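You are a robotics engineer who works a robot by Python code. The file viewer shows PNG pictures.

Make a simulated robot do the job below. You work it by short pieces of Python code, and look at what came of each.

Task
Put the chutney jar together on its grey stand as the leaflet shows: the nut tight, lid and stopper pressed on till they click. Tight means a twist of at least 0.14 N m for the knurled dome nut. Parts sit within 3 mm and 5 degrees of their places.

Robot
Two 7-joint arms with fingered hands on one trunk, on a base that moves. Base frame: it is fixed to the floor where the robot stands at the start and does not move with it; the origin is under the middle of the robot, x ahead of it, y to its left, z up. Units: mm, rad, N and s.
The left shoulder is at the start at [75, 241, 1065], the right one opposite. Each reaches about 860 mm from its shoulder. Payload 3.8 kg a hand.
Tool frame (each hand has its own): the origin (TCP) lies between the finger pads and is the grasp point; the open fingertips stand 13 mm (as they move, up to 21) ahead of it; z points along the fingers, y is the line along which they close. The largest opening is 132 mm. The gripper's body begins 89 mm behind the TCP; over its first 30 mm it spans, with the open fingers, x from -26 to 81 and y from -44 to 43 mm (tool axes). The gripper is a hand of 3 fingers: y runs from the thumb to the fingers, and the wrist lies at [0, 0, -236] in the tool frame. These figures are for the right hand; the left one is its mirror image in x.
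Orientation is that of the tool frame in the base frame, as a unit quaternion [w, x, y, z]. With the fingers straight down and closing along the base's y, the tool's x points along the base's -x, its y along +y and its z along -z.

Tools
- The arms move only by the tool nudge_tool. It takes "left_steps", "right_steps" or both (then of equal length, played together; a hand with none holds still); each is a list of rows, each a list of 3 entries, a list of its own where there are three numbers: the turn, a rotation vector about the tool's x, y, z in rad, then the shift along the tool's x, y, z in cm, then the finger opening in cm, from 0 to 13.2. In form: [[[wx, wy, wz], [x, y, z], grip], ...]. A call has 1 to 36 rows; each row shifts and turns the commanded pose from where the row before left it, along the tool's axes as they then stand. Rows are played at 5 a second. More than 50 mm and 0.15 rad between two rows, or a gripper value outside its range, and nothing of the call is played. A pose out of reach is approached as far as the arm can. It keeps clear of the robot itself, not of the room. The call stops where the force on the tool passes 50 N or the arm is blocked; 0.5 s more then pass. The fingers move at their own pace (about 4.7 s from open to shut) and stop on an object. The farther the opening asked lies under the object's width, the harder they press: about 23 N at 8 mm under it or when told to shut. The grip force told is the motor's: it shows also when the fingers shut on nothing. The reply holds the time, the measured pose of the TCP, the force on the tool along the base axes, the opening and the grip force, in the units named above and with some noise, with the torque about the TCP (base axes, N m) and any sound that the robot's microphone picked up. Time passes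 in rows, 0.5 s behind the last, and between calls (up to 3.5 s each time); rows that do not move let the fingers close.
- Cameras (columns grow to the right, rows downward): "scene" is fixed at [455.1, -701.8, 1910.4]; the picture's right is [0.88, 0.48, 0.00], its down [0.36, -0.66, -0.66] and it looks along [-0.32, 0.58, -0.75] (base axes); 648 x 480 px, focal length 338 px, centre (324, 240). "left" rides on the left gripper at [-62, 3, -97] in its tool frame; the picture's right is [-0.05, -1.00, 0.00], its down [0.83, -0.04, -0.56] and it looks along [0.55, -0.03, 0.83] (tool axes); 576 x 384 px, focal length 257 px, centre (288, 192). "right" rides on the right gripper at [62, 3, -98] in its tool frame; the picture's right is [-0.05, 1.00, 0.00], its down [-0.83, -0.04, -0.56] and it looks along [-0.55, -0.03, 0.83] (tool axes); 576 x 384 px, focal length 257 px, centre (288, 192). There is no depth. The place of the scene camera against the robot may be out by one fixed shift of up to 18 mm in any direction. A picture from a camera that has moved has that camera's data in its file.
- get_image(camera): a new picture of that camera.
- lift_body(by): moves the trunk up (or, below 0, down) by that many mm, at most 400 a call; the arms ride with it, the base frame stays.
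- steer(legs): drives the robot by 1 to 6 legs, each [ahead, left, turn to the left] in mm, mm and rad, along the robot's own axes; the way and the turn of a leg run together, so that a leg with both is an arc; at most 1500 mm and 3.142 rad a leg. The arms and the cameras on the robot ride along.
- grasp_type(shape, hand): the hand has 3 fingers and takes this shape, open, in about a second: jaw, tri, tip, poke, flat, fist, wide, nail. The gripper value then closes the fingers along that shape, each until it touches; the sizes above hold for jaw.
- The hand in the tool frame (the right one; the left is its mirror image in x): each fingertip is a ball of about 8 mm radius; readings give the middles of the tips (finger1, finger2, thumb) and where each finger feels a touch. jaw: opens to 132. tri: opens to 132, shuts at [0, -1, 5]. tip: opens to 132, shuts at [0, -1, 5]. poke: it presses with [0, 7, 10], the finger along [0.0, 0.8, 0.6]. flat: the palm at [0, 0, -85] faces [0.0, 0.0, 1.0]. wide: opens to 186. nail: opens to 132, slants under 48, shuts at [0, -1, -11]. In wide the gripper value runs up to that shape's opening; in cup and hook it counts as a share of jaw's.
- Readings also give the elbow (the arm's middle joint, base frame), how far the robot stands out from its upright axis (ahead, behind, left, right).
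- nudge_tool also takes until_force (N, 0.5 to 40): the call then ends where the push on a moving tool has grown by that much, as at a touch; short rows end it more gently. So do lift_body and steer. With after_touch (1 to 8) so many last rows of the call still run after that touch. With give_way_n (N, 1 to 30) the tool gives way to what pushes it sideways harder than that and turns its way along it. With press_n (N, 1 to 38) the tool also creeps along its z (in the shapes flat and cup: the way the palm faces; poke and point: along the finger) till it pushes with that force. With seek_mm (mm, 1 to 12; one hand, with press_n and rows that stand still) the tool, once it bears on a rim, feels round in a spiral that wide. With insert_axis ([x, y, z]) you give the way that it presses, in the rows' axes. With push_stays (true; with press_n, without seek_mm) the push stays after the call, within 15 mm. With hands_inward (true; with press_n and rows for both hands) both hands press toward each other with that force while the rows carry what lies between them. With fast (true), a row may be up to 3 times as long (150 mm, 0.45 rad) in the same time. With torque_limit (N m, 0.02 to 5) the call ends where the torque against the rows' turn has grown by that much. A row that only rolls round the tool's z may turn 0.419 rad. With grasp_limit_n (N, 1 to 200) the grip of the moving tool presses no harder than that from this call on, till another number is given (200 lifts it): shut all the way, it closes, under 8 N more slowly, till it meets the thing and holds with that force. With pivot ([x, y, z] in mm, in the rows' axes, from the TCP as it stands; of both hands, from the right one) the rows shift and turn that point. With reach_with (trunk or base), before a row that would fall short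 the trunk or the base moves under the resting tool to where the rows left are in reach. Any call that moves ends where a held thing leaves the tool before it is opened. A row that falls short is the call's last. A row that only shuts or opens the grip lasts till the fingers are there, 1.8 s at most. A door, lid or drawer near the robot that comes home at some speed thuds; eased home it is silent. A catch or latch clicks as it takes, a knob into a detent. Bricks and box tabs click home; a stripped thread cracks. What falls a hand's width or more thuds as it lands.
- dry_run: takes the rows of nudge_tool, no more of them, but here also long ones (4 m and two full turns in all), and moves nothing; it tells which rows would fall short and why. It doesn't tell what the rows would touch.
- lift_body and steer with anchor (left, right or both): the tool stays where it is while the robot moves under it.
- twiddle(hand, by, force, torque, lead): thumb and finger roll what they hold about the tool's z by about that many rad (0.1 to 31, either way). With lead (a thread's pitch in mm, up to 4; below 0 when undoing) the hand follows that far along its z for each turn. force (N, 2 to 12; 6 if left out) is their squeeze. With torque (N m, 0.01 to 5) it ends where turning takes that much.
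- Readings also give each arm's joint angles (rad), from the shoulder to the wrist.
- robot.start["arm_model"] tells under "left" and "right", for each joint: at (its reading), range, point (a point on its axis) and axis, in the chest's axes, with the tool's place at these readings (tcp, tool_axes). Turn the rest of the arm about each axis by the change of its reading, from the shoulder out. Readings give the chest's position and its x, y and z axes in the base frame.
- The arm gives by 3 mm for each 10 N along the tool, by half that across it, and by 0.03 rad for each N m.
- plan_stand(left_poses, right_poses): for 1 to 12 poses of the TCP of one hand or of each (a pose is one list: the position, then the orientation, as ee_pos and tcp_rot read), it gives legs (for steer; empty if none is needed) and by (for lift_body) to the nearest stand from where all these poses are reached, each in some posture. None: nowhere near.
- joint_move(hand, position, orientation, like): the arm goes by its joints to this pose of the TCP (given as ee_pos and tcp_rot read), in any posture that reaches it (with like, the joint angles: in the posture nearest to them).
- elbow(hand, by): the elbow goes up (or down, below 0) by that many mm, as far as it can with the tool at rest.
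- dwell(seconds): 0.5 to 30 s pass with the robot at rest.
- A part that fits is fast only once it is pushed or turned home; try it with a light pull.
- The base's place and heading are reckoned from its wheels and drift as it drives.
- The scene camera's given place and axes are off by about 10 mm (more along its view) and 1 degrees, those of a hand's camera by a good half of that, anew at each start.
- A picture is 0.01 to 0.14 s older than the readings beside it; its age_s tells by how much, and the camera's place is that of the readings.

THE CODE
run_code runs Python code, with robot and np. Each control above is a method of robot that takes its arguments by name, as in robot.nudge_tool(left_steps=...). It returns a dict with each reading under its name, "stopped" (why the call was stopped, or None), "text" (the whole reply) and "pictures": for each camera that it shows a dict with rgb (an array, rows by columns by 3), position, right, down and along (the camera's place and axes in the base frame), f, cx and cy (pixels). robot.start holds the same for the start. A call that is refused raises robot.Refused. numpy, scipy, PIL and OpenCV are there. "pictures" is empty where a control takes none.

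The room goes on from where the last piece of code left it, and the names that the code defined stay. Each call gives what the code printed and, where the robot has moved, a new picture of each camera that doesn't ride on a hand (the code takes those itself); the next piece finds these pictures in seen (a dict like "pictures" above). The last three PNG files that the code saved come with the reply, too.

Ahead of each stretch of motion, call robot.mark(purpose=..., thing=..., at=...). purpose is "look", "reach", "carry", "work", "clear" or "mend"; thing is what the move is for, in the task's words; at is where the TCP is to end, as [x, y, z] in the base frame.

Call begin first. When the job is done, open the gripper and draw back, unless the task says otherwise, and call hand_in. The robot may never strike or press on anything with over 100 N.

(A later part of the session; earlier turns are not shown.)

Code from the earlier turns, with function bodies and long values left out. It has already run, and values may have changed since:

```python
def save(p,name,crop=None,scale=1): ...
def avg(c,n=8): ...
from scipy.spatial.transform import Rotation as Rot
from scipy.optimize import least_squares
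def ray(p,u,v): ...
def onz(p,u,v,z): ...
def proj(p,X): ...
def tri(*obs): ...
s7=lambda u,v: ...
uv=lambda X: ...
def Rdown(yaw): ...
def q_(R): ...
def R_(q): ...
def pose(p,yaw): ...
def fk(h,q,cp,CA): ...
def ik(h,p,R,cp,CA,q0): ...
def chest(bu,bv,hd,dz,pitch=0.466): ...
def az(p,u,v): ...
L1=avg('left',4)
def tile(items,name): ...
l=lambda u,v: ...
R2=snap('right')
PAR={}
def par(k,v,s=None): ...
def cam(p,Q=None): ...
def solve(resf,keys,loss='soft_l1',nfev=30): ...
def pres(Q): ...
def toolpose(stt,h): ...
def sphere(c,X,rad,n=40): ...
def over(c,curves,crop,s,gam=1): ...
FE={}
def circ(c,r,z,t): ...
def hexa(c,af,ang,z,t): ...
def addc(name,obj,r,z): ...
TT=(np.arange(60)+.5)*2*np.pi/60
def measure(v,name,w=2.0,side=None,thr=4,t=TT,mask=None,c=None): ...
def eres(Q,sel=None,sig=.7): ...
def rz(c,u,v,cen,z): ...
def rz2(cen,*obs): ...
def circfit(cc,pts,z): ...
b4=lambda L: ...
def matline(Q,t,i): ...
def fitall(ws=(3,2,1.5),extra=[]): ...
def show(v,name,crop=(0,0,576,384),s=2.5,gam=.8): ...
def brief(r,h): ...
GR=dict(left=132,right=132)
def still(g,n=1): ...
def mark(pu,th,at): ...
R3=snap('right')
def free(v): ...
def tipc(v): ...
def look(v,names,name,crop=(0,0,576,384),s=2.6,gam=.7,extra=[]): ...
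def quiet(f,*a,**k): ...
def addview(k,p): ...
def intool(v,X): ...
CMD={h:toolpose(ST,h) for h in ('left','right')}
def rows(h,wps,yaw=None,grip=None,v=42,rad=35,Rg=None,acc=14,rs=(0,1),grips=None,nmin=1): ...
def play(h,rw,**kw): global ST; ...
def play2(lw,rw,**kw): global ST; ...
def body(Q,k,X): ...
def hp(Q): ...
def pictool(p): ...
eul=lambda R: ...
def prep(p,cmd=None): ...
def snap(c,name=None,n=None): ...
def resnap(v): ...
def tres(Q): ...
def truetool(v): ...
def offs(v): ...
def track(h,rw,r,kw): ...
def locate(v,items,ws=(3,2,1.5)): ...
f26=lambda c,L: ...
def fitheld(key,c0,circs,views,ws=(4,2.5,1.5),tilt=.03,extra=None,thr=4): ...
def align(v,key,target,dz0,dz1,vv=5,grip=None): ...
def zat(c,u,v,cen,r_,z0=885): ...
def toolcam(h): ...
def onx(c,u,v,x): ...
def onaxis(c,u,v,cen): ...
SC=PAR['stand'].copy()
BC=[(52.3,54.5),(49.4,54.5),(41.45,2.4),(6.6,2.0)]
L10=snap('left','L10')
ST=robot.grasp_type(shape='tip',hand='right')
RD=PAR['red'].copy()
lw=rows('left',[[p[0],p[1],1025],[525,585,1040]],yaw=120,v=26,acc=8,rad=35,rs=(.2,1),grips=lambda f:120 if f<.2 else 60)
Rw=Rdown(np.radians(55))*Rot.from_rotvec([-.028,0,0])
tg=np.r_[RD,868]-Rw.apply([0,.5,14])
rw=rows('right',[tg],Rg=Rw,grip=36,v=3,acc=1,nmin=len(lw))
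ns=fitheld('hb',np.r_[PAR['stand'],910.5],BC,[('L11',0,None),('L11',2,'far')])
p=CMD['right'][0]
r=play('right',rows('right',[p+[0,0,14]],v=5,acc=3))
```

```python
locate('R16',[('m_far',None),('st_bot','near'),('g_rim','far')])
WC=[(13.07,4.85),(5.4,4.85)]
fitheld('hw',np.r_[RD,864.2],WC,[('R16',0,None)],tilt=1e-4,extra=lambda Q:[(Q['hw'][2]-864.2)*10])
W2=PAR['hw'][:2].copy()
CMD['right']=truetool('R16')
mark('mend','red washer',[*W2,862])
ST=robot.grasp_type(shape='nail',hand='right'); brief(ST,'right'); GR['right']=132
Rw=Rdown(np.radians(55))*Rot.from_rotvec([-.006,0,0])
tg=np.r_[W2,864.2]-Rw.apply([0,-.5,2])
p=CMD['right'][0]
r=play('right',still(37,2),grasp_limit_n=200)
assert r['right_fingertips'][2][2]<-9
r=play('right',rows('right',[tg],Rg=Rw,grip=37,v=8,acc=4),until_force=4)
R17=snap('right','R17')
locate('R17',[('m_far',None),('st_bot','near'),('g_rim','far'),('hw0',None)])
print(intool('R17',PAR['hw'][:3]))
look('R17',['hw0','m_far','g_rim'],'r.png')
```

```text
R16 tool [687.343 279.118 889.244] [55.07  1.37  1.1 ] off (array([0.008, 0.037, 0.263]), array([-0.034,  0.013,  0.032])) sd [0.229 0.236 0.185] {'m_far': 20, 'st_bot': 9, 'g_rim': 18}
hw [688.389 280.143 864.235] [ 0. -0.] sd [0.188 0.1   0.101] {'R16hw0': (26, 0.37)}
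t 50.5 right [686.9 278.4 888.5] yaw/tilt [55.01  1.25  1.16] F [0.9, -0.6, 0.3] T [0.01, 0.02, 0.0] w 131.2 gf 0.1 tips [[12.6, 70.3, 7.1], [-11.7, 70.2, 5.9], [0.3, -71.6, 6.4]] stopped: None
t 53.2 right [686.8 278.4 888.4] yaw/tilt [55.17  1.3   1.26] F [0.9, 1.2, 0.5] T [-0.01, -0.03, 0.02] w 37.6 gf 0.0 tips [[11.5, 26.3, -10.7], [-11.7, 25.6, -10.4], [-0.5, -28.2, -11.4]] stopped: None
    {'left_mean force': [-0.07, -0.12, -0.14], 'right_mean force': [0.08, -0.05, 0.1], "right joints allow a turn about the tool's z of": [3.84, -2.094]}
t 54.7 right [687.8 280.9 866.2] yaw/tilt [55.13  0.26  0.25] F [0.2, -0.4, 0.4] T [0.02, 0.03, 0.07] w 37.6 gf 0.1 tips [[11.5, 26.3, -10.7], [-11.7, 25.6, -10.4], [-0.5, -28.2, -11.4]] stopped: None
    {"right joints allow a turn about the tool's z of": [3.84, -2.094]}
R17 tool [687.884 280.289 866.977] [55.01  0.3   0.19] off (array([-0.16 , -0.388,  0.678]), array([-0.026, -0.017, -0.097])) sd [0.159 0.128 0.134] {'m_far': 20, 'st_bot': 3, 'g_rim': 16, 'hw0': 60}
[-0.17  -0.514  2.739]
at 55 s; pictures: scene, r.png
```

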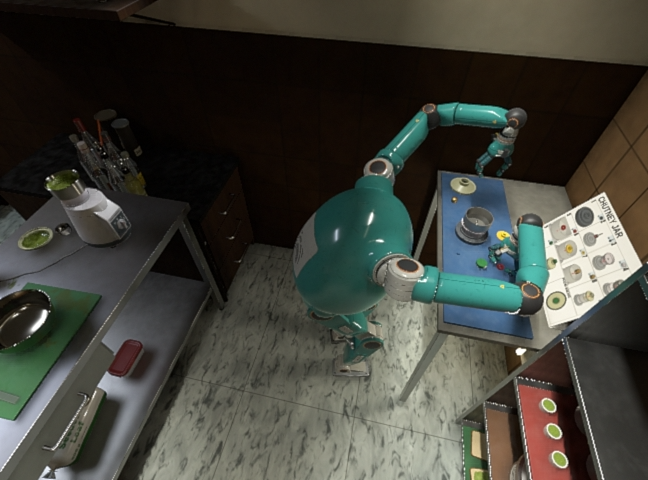

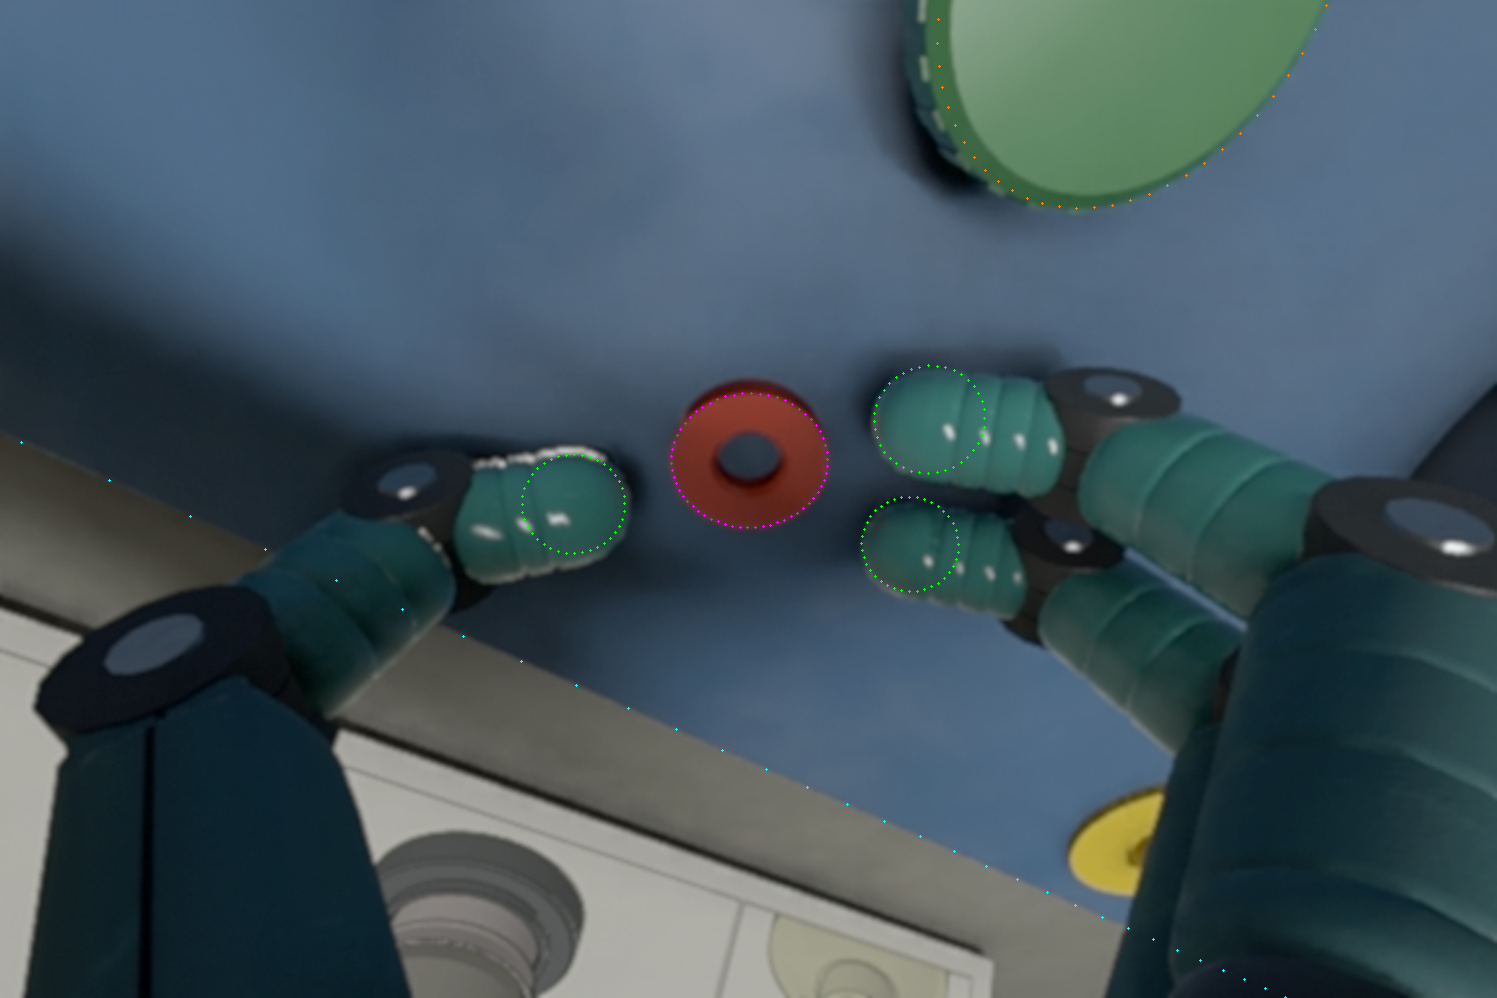

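```python
CMD['right']=truetool('R17')
r=play('right',[[[0,0,0],[0,0,.25],3.7],[[0,0,0],[0,0,.15],3.7]]+still(37,3),press_n=3)
assert r['right_mean force'][2]>1.2
r=play('right',still(0,2),grasp_limit_n=5,press_n=3)
R18=snap('right','R18')
look('R18',['hw0'],'a.png',(200,110,380,250),5,.6)
assert 10<r['right_width']<30
mark('carry','red washer',[*SC,945])
p=CMD['right'][0]
r=play('right',rows('right',[p+[0,0,16]],v=8,acc=4))
R19=snap('right','R19')
look('R19',['hw0','m_far','g_rim'],'r.png')
```

```text
t 56.0 right [689.1 280.5 859.7] yaw/tilt [55.13  0.16  0.3 ] F [0.3, -1.3, 3.3] T [0.0, -0.04, 0.02] w 37.6 gf 0.1 tips [[11.5, 26.3, -10.7], [-11.7, 25.6, -10.4], [-0.5, -28.2, -11.4]] stopped: None
    {'left_mean force': [-0.25, 0.04, -0.03], 'right_mean force': [0.36, -0.33, 2.32], 'right_touch': [[12.2, 22.8, -3.6], [-11.5, 21.4, -2.4], [0.2, -28.8, -3.6]], "right joints allow a turn about the tool's z of": [3.665, -2.094]}
t 57.8 right [688.2 280.7 859.5] yaw/tilt [55.38  0.26  0.25] F [1.1, 0.2, 2.1] T [-0.01, 0.03, 0.01] w 17.4 gf 5.0 tips [[12.5, 15.1, -10.8], [-12.3, 14.3, -10.2], [0.1, -20.3, -11.3]] stopped: None
    {'left_mean force': [-0.13, 0.05, 0.08], 'right_mean force': [0.42, 0.24, 2.63], 'right_touch': [[8.3, 12.1, -5.9], [-6.5, 9.4, -5.7], [1.5, -14.7, -8.6]], "right joints allow a turn about the tool's z of": [3.665, -2.094]}
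t 58.9 right [687.8 280.2 873.5] yaw/tilt [55.18  0.26  0.25] F [0.4, -0.2, -0.2] T [0.01, -0.01, -0.01] w 17.1 gf 5.2 tips [[12.5, 15.1, -10.8], [-12.3, 14.3, -10.2], [0.1, -20.3, -11.3]] stopped: None
    {'right_touch': [[7.2, 10.0, -4.1], [-6.8, 10.7, -5.2], [0.8, -13.1, -9.2]], "right joints allow a turn about the tool's z of": [3.84, -2.094]}
at 59 s; pictures: scene, a.png, r.png
```

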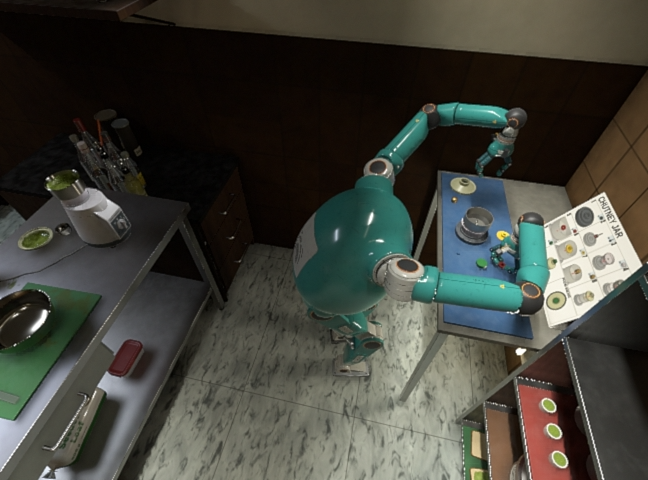

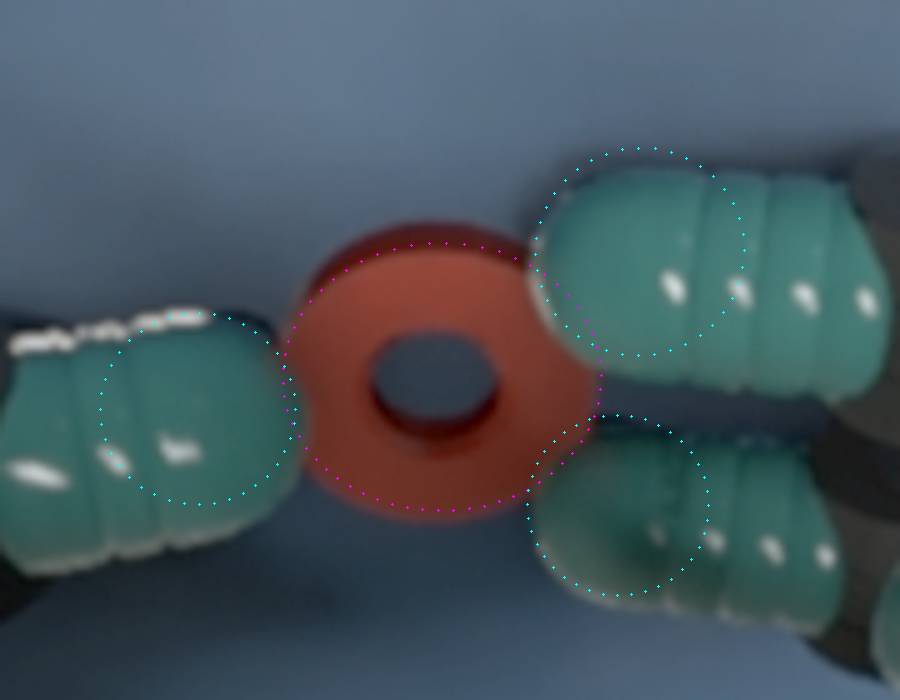

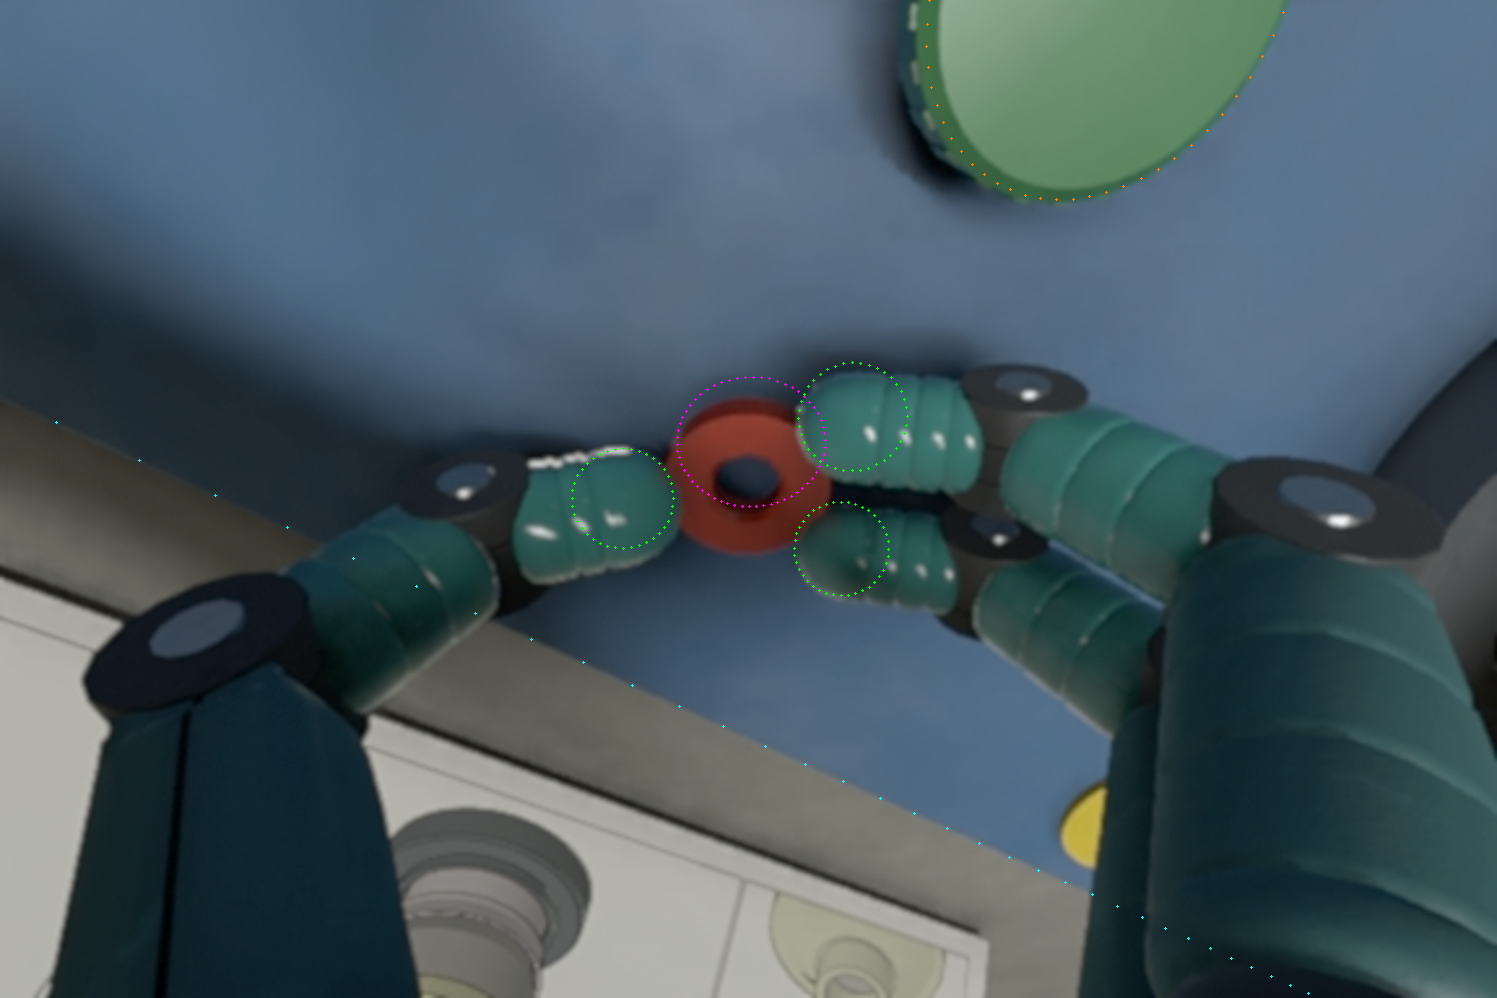

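```python
tc=toolcam('right')
def disc(pts,x):
    X=np.array([onx(tc,u/2.6,v/2.6,x)[1:] for u,v in pts]); s=least_squares(lambda a:np.linalg.norm(X-a[:2],axis=1)-a[2],np.r_[X.mean(0),8]); return s.x.round(1)
print('f dip',disc([(962,384),(1020,364),(1087,392),(1030,417)],22.4),'f pip',disc([(1217,490),(1300,457),(1444,522),(1360,557)],23))
print('t dip',disc([(399,497),(475,451),(531,470),(450,516)],10.4),'t pip',disc([(85,675),(250,573),(307,612),(140,712)],11))
print('tip shape 20: f dip',disc([(915,368),(975,346),(1029,372),(975,392)],22.4),'f pip',disc([(1090,475),(1175,441),(1290,500),(1220,536)],23))
print('t dip',disc([(486,478),(555,437),(606,460),(540,502)],10.4),'t pip',disc([(207,632),(350,548),(407,580),(260,668)],11))
locate('R19',[('m_far',None),('st_bot','near'),('g_rim','far')])
t,R=truetool('R19')
ns=fitheld('hw2',t+R.apply([0,-.5,-4]),WC,[('R19',0,None)],tilt=.05);print(intool('R19',PAR['hw2'][:3]))
c3=cam(R3);cr=cam(R2)
for c,L in ((cr,[(50+562/4,40+28/4),(50+625/4,40+43/4),(50+620/4,40+107/4),(50+556/4,40+94/4)]),(cam(L1),[(275+98/9,145+98/9),(275+187/9,145+99/9),(275+184/9,145+176/9),(275+97/9,145+176/9)])):
    print([onz(c,u,v,PAR['pcube'][2]).round(1) for u,v in L])
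print(PAR['pcube'])
save(L10,'a.png',(225,260,320,384),9)
```

```text
f dip [ 33.6 -24.1   7.3] f pip [ 50.6 -50.3   8. ]
t dip [-39.  -20.8   8.6] t pip [-55.7 -49.7   9.7]
tip shape 20: f dip [ 29.2 -17.2   7.3] f pip [ 40.7 -46.5   8.1]
t dip [-28.5 -18.    8.6] t pip [-46.9 -45.3   9.4]
R19 tool [687.954 279.688 873.952] [55.17  0.26  0.21] off (array([-0.068, -0.258,  0.127]), array([-0.011, -0.046,  0.001])) sd [0.226 0.209 0.17 ] {'m_far': 19, 'st_bot': 4, 'g_rim': 17}
hw2 [688.113 278.212 880.479] [-1.289 -0.04 ] sd [0.434 0.581 0.992] {'R19hw20': (32, 0.11)}
[ 1.119 -0.935 -6.533]
[array([527.8, 263.4, 869.7]), array([524.5, 274.3, 869.7]), array([535.3, 277. , 869.7]), array([539. , 265.6, 869.7])]
[array([524.7, 273. , 869.7]), array([535.3, 277.1, 869.7]), array([539.2, 266.8, 869.7]), array([528.6, 262.6, 869.7])]
[531.425 270.226 869.728]
at 59 s; pictures: a.png
```

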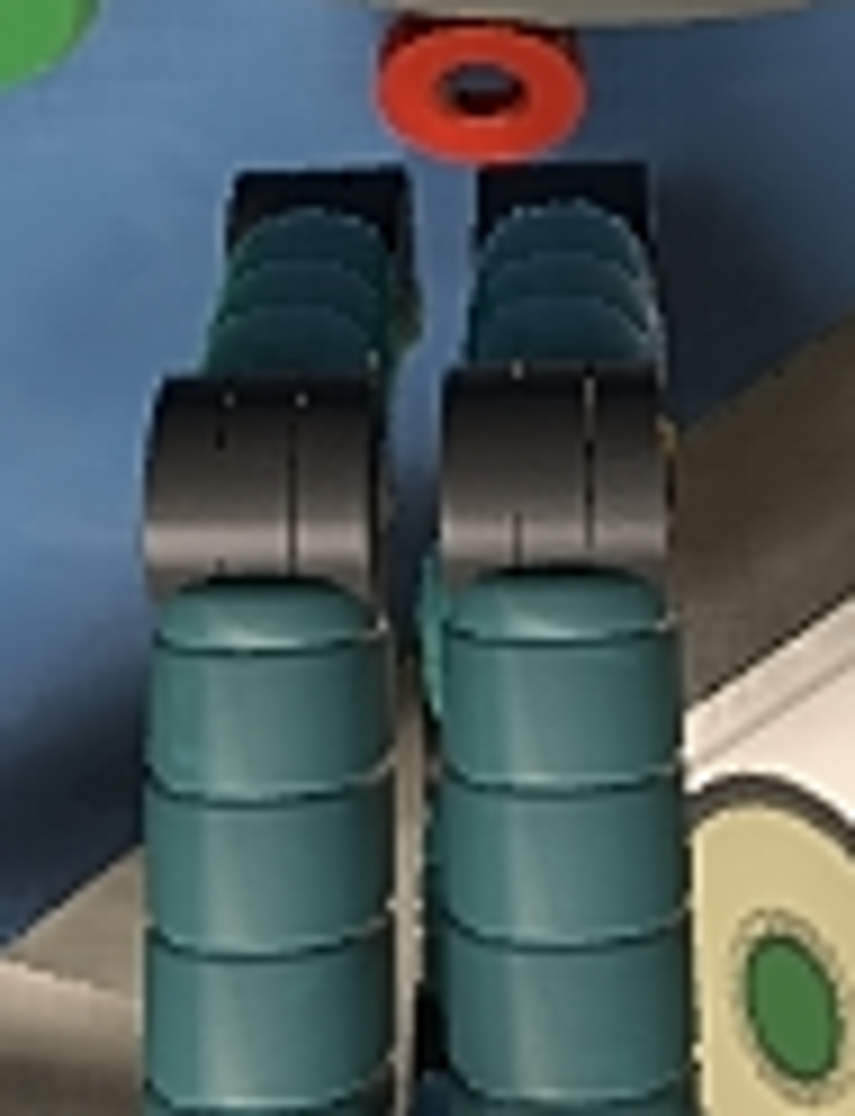

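```python
CB=np.array([531.7,270.05]);CMD['right']=truetool('R19');p=CMD['right'][0]
R=Rdown(np.radians(45));c=np.r_[CB,0]-R.apply([0,-.9,0])
mark('carry','red washer',[*CB,865])
r=play('right',rows('right',[[p[0],p[1],900],[c[0],c[1],900],[c[0],c[1],870]],yaw=45,v=34,acc=8,rad=22,rs=(.1,.9)))
R20=snap('right','R20')
FE['cube']=lambda Q,t:(lambda k,f:np.c_[CB[0]+5.65*np.cos(.29+k*np.pi/2)-f*np.sin(.29+k*np.pi/2),CB[1]+5.65*np.sin(.29+k*np.pi/2)+f*np.cos(.29+k*np.pi/2),np.full(len(t),869.7)])(np.floor(t/(np.pi/2)),((t/(np.pi/2))%1-.5)*10)
locate('R20',[('m_far',None),('st_bot','near'),('g_rim','far'),('y_rim',None)])
t,R=truetool('R20')
ns=fitheld('hw2',t+R.apply([0,-.9,-4.7]),WC,[('R20',0,None)],tilt=.02,extra=lambda Q:[(Q['hw2'][2]-t[2]-5)*3])
look('R20',['hw20','m_far','g_rim','cube','st_bot','y_rim'],'r.png')
```

```text
t 61.4 right [531.3 269.9 868.2] yaw/tilt [44.92 -0.04 -0.11] F [0.8, 0.2, 0.1] T [0.01, -0.02, -0.02] w 17.1 gf 5.2 tips [[12.5, 15.1, -10.8], [-12.3, 14.3, -10.2], [0.1, -20.3, -11.3]] stopped: None
    {'right_touch': [[7.1, 10.6, -5.3], [-7.5, 10.6, -5.9], [1.6, -12.3, -8.4]], "right joints allow a turn about the tool's z of": [3.142, -2.793]}
R20 tool [531.68  271.902 869.313] [44.94 -0.2  -0.03] off (array([0.526, 1.143, 0.15 ]), array([ 0.046, -0.182,  0.013])) sd [0.377 0.259 0.57 ] {'m_far': 7, 'st_bot': 8, 'g_rim': 12, 'y_rim': 29}
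hw2 [532.229 271.21  874.538] [ 0.589 -0.647] sd [0.201 0.189 0.327] {'R20hw20': (32, 0.07)}
at 61 s; pictures: scene, r.png
```

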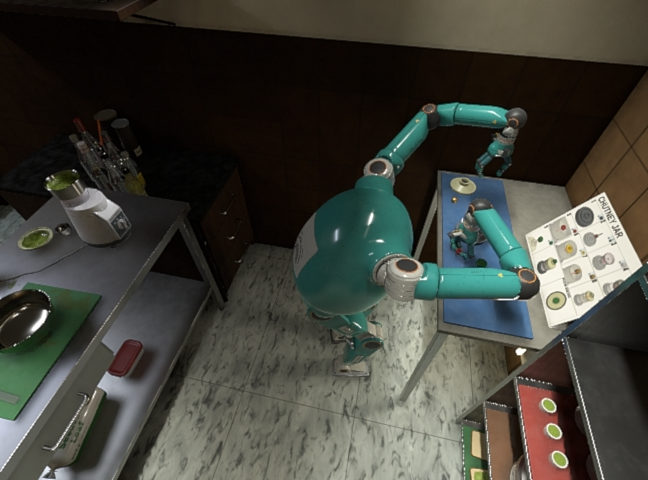

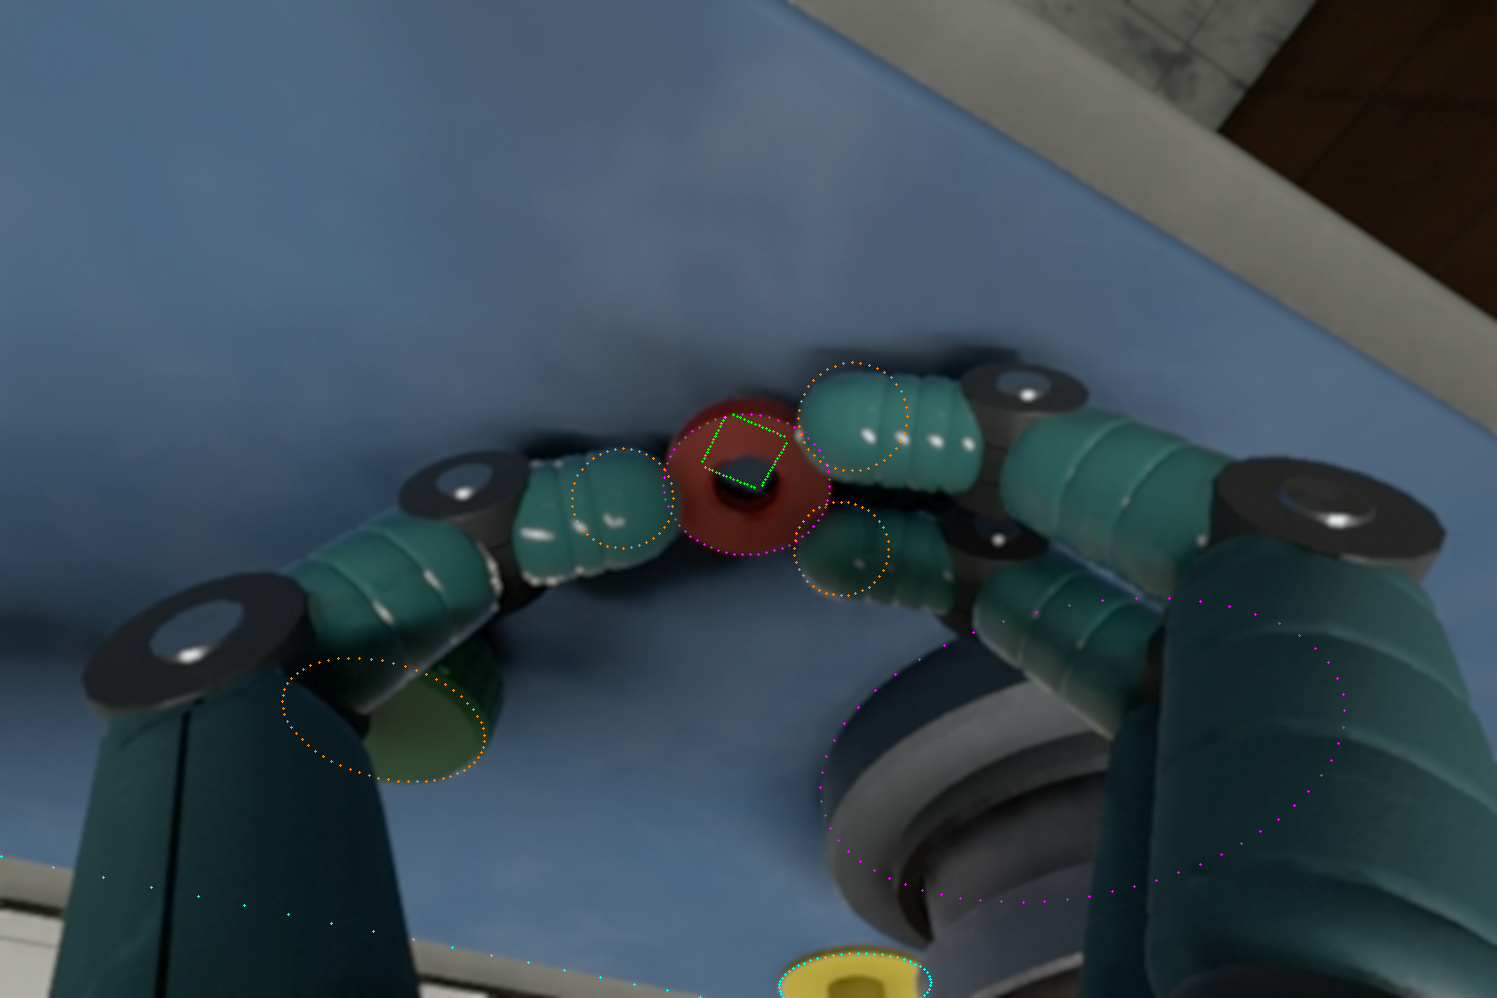

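```python
PAR['hw2'][3:]=0
r=play('right',align('R20','hw2',CB,1.5,5.3,vv=2),until_force=1.5)
mark('clear','red washer',[705,250,1035])
r=play('right',still(37))
R21=snap('right','R21')
locate('R21',[('m_far',None),('st_bot','near'),('g_rim','far'),('y_rim',None)])
ns=fitheld('hw2',np.r_[CB,869.7],WC,[('R21',0,None)],tilt=.05)
look('R21',['hw20','m_far','g_rim','cube','st_bot','y_rim'],'r.png')
```

```text
shift [-0.529 -1.16   0.   ]
t 62.7 right [529.7 270.2 867.7] yaw/tilt [44.92 -0.04 -0.11] F [-0.7, 0.7, 0.2] T [-0.01, 0.0, 0.01] w 17.1 gf 4.7 tips [[12.5, 15.1, -10.8], [-12.3, 14.3, -10.2], [0.1, -20.3, -11.3]] stopped: stopped in row 4 (right hand): the force on the tool changed by as much as was asked; the commanded pose now lies on the row's line, as far along as the tool got
    {'right_touch': [[6.9, 9.9, -4.8], [-6.9, 10.1, -5.3], [0.6, -13.3, -9.2]], "right joints allow a turn about the tool's z of": [3.142, -2.793], 'stopped in row 4 (right hand)': "the force on the tool changed by as much as was asked; the commanded pose now lies on the row's line, as far along as the tool got"}
t 64.1 right [529.7 270.3 867.6] yaw/tilt [44.92 -0.04 -0.11] F [0.1, 0.4, 0.6] T [-0.01, 0.04, 0.02] w 34.7 gf 0.1 tips [[12.1, 26.7, -10.8], [-12.1, 26.5, -11.3], [-0.7, -28.3, -12.7]] stopped: None
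    {'left_mean force': [-0.26, -0.26, 0.19], 'right_mean force': [-0.09, 0.19, 0.31], "right joints allow a turn about the tool's z of": [3.142, -2.793]}
R21 tool [530.589 271.497 866.596] [44.86 -0.19  0.03] off (array([ 0.609,  0.71 , -1.01 ]), array([ 0.098, -0.15 , -0.09 ])) sd [0.367 0.255 0.63 ] {'m_far': 6, 'st_bot': 10, 'g_rim': 15, 'y_rim': 22}
hw2 [530.509 270.336 873.105] [-0.165  0.099] sd [0.244 0.219 0.43 ] {'R21hw20': (60, 0.08)}
at 64 s; pictures: scene, r.png
```

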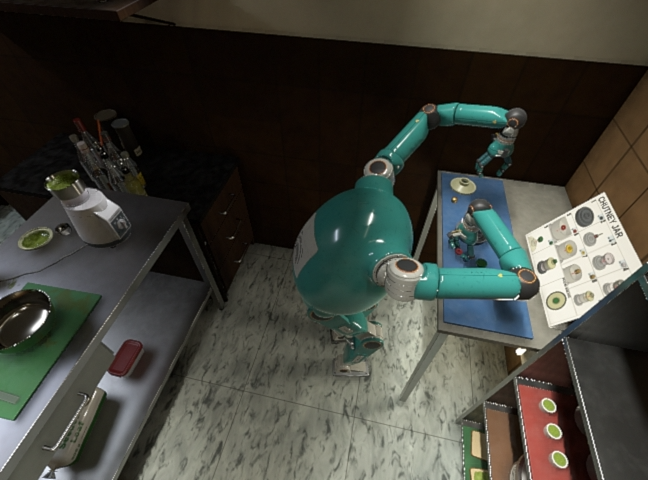

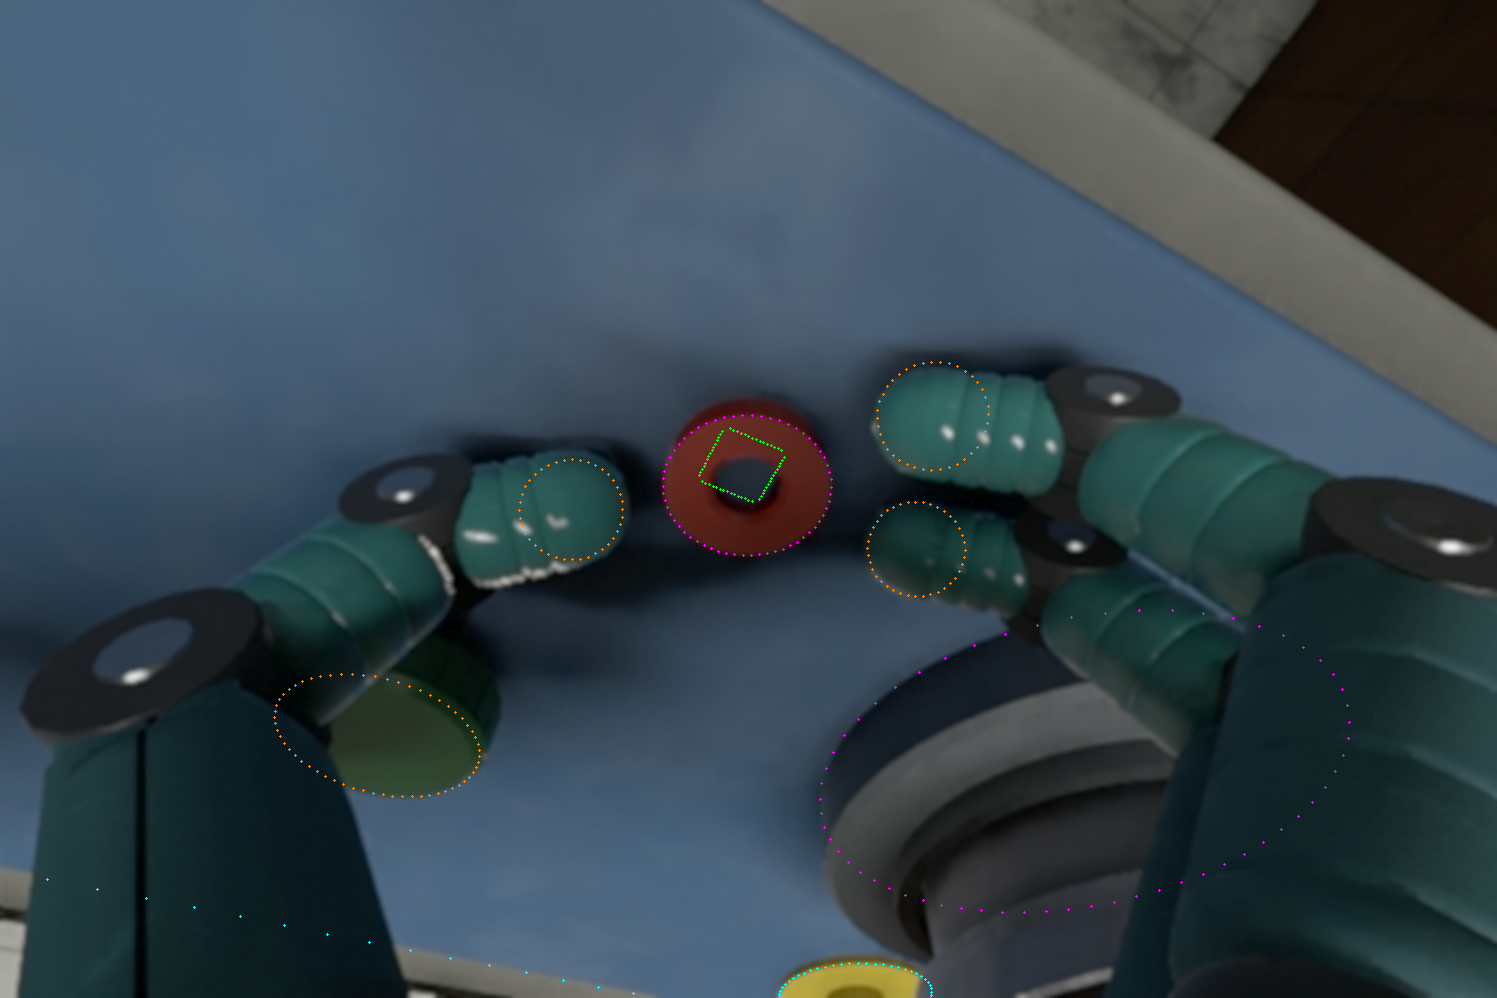

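```python
W3=PAR['hw2'][:2]+[.7,.7]
CMD['left']=truetool('L11');p=CMD['right'][0]
mark('reach','red washer',[*W3,879])
ST=robot.grasp_type(shape='tip',hand='left');GR['left']=132
rw=rows('right',[[p[0],p[1],920],[705,250,1035]],yaw=125,grip=37,v=34,acc=10,rad=28,rs=(.12,1))
lw=rows('left',[[*W3,1020],[*W3,897]],yaw=150,grip=35,v=30,acc=6,rad=45)
print(len(rw),len(lw));n=max(len(lw),len(rw))
d=robot.dry_run(left_steps=lw+still(35,n-len(lw)),right_steps=rw+still(37,n-len(rw)))['text'];print(d)
assert 'every row is in reach' in d
r=play2(lw,rw);print(uv(np.array(r['right_elbow'])),uv(np.array(r['left_elbow'])))
L12=snap('left','L12');R22=snap('right','R22')
locate('L12',[('m_far',None),('g_rim','far'),('st_bot','near')])
locate('R22',[('m_far',None),('g_rim','far'),('st_bot','near'),('y_rim',None)])
ns=fitheld('hw3',np.r_[W3,871],WC,[('L12',0,None)],tilt=.02)
PAR['hb']=np.r_[PAR['stand'],910.8,0,0,0]
look('L12',['hw30','m_far','g_rim','st_bot','y_rim'],'l.png')
look('R22',['hw30','m_far','g_rim','st_bot','y_rim','hb0'],'r.png',extra=[circ(SC,3,944,TT)])
print(intool('L12',PAR['hw3'][:3]))
```

```text
15 19
every row is in reach
left fingertips at the last pose, as now bent (base frame): [[485.0, 216.0, 891.0], [505.0, 202.0, 891.0], [569.0, 335.0, 892.0]]
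right fingertips at the last pose, as now bent (base frame): [[690.0, 224.0, 1045.0], [678.0, 245.0, 1045.0], [729.0, 266.0, 1046.0]]
t 69.2 left [531.7 271.2 897. ] yaw/tilt [149.73   0.22   0.06] F [-0.1, 0.3, -0.6] T [0.0, 0.0, -0.03] w 35.3 gf 0.0 tips [[-12.0, 25.1, 5.1], [11.8, 24.8, 5.9], [-0.5, -27.5, 4.1]] stopped: None
    {"left joints allow a turn about the tool's z of": [5.061, -1.396], "right joints allow a turn about the tool's z of": [5.585, -0.873]}
t 69.2 right [ 705.3  249.5 1033.3] yaw/tilt [124.72   0.3    0.16] F [0.3, 0.5, 0.4] T [-0.02, 0.01, 0.03] w 35.0 gf 0.1 tips [[12.1, 26.7, -10.8], [-12.1, 26.5, -11.3], [-0.7, -28.3, -12.7]] stopped: None
    {"left joints allow a turn about the tool's z of": [5.061, -1.396], "right joints allow a turn about the tool's z of": [5.585, -0.873]}
[ 668. -225. 1189.] [ 489.  391. 1203.]
L12 tool [530.69  271.126 896.136] [149.87   0.09   0.01] off (array([-0.235, -0.086, -1.07 ]), array([ 0.002, -0.084,  0.039])) sd [0.281 0.301 0.4  ] {'m_far': 14, 'g_rim': 28, 'st_bot': 9}
R22 tool [ 704.824  249.38  1034.081] [124.78   0.29   0.04] off (array([-0.382,  0.244,  0.109]), array([-0.03 ,  0.027,  0.03 ])) sd [0.448 0.517 0.451] {'m_far': 39, 'g_rim': 5, 'st_bot': 12, 'y_rim': 56}
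hw3 [531.12  270.472 871.494] [-0.12   0.015] sd [0.28  0.176 0.586] {'L12hw30': (60, 0.1)}
[ 0.734  0.335 24.641]
at 69 s; pictures: scene, l.png, r.png
```

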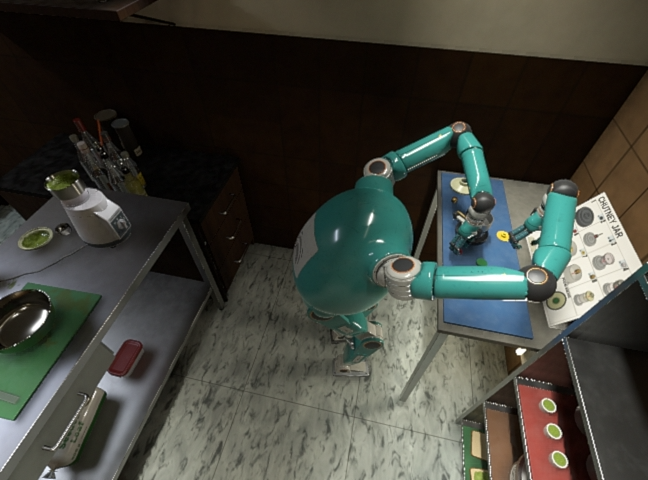

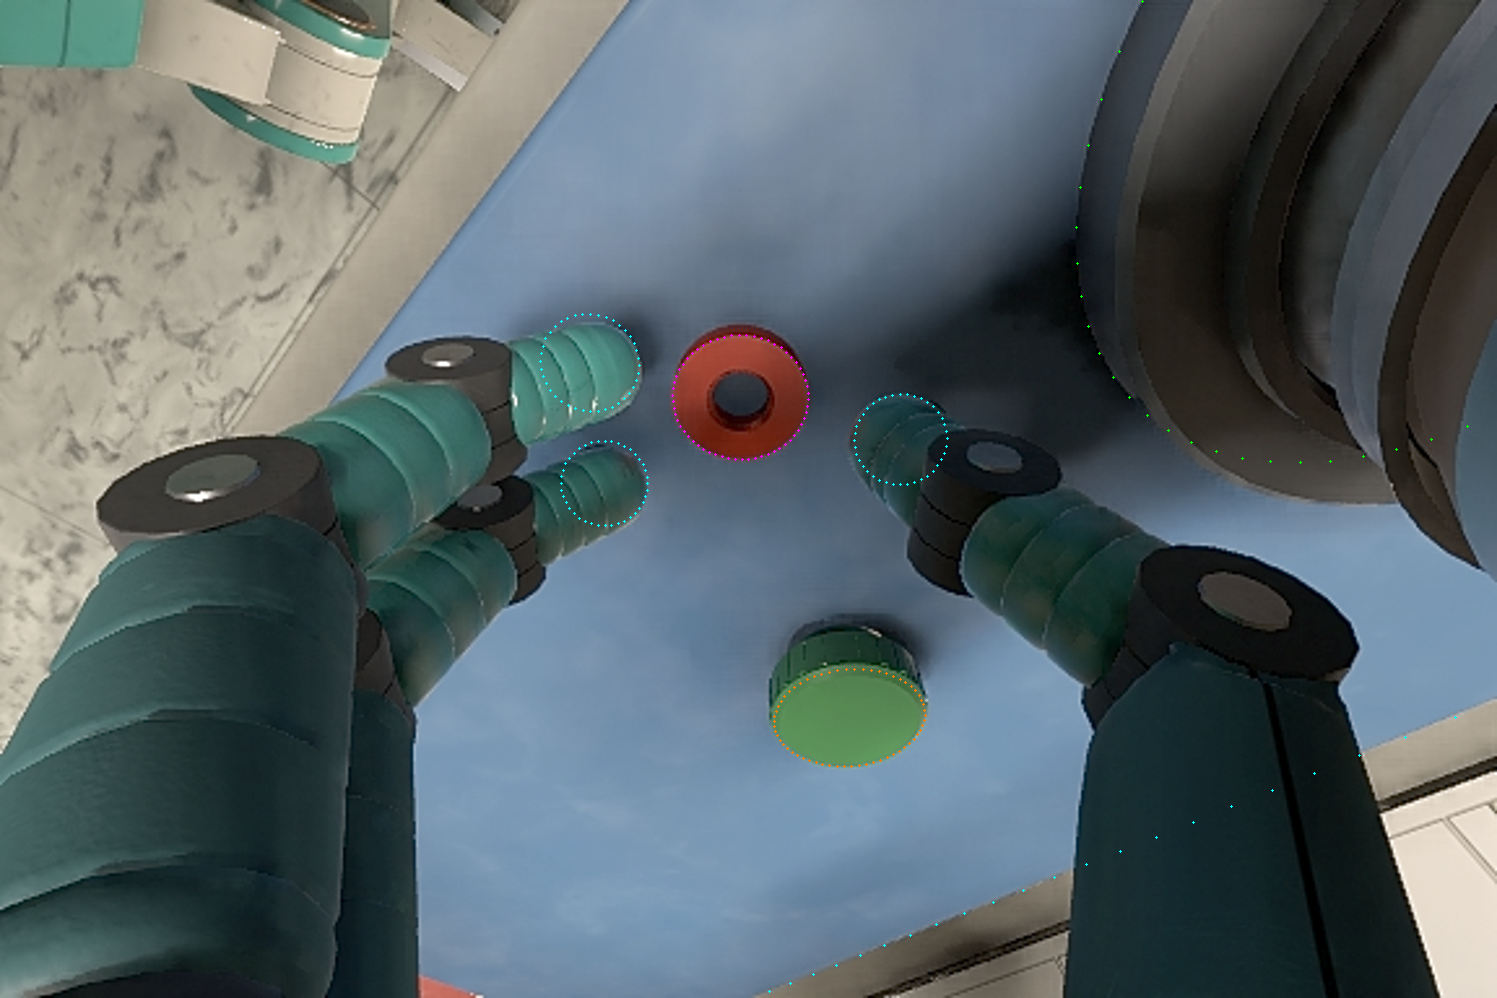

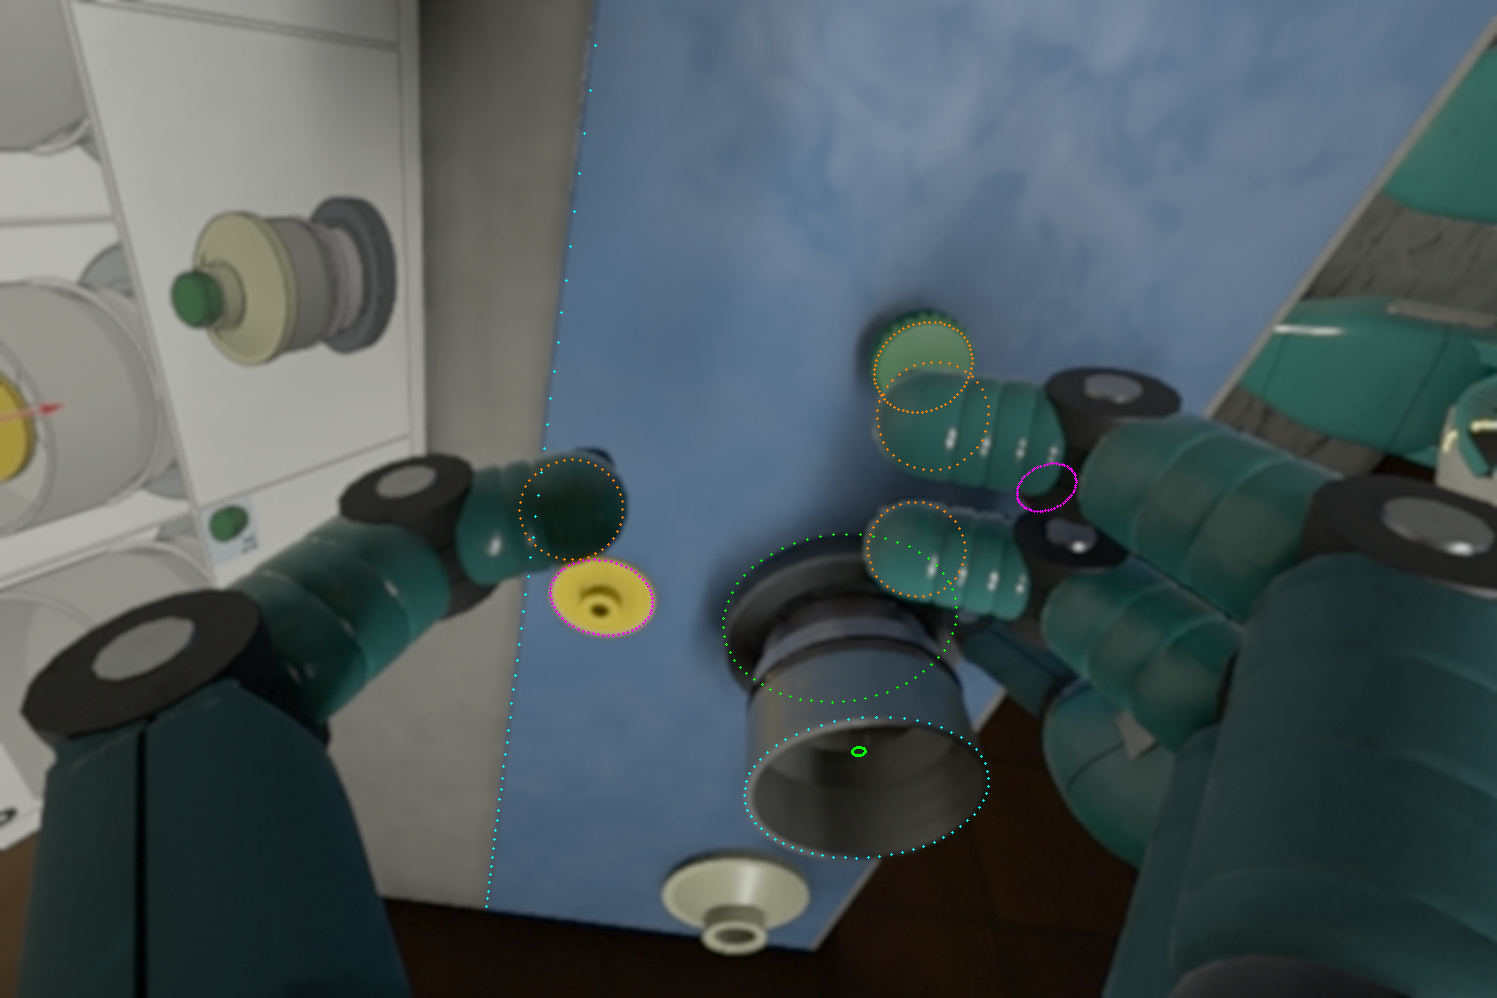

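```python
CMD['left']=truetool('L12');W3=PAR['hw3'][:2].copy()
Rw=Rdown(np.radians(150))*Rot.from_rotvec([-.015,0,0])
tg=np.r_[W3,873.9]-Rw.apply([0,0,4.8])
r=play('left',rows('left',[tg],Rg=Rw,v=5,acc=4),until_force=2)
r=play('left',still(12,2),grasp_limit_n=4)
L13=snap('left','L13')
locate('L13',[('m_far',None),('g_rim','far'),('st_bot','near')])
ns=fitheld('hw3',np.r_[W3,871.5],WC,[('L13',0,None)],tilt=.05);print(intool('L13',PAR['hw3'][:3]))
look('L13',['hw30'],'l.png',(200,100,380,240),7,.6)
```

```text
t 70.5 left [530.1 270.6 879.5] yaw/tilt [149.87   0.29  -0.63] F [0.1, -1.0, 0.4] T [0.01, 0.01, -0.03] w 35.3 gf 0.0 tips [[-12.0, 25.1, 5.1], [11.8, 24.8, 5.9], [-0.5, -27.5, 4.1]] stopped: None
    {"left joints allow a turn about the tool's z of": [5.061, -1.396]}
t 71.8 left [530.2 270.7 879.6] yaw/tilt [149.87   0.29  -0.63] F [1.4, 0.4, -1.0] T [-0.01, -0.02, -0.02] w 20.0 gf 3.0 tips [[-12.6, 18.4, 5.6], [12.3, 17.1, 4.8], [0.2, -18.3, 3.5]] stopped: None
    {'left_mean force': [0.06, 0.03, -0.1], 'left_touch': [[-8.2, 12.4, 4.8], [7.5, 11.4, 5.2], [0.5, -10.8, 3.5]], 'right_mean force': [-0.04, -0.08, -0.04], "left joints allow a turn about the tool's z of": [5.061, -1.396]}
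L13 tool [531.603 270.594 878.97 ] [149.83   0.12  -0.54] off (array([ 0.986, -0.321, -1.01 ]), array([ 0.1  , -0.21 , -0.059])) sd [0.278 0.31  0.391] {'m_far': 9, 'g_rim': 28, 'st_bot': 8}
hw3 [530.797 269.436 872.482] [ 0.973 -0.332] sd [0.53  0.314 0.952] {'L13hw30': (39, 0.12)}
[-0.134  1.346  6.5  ]
at 72 s; pictures: scene, l.png
```

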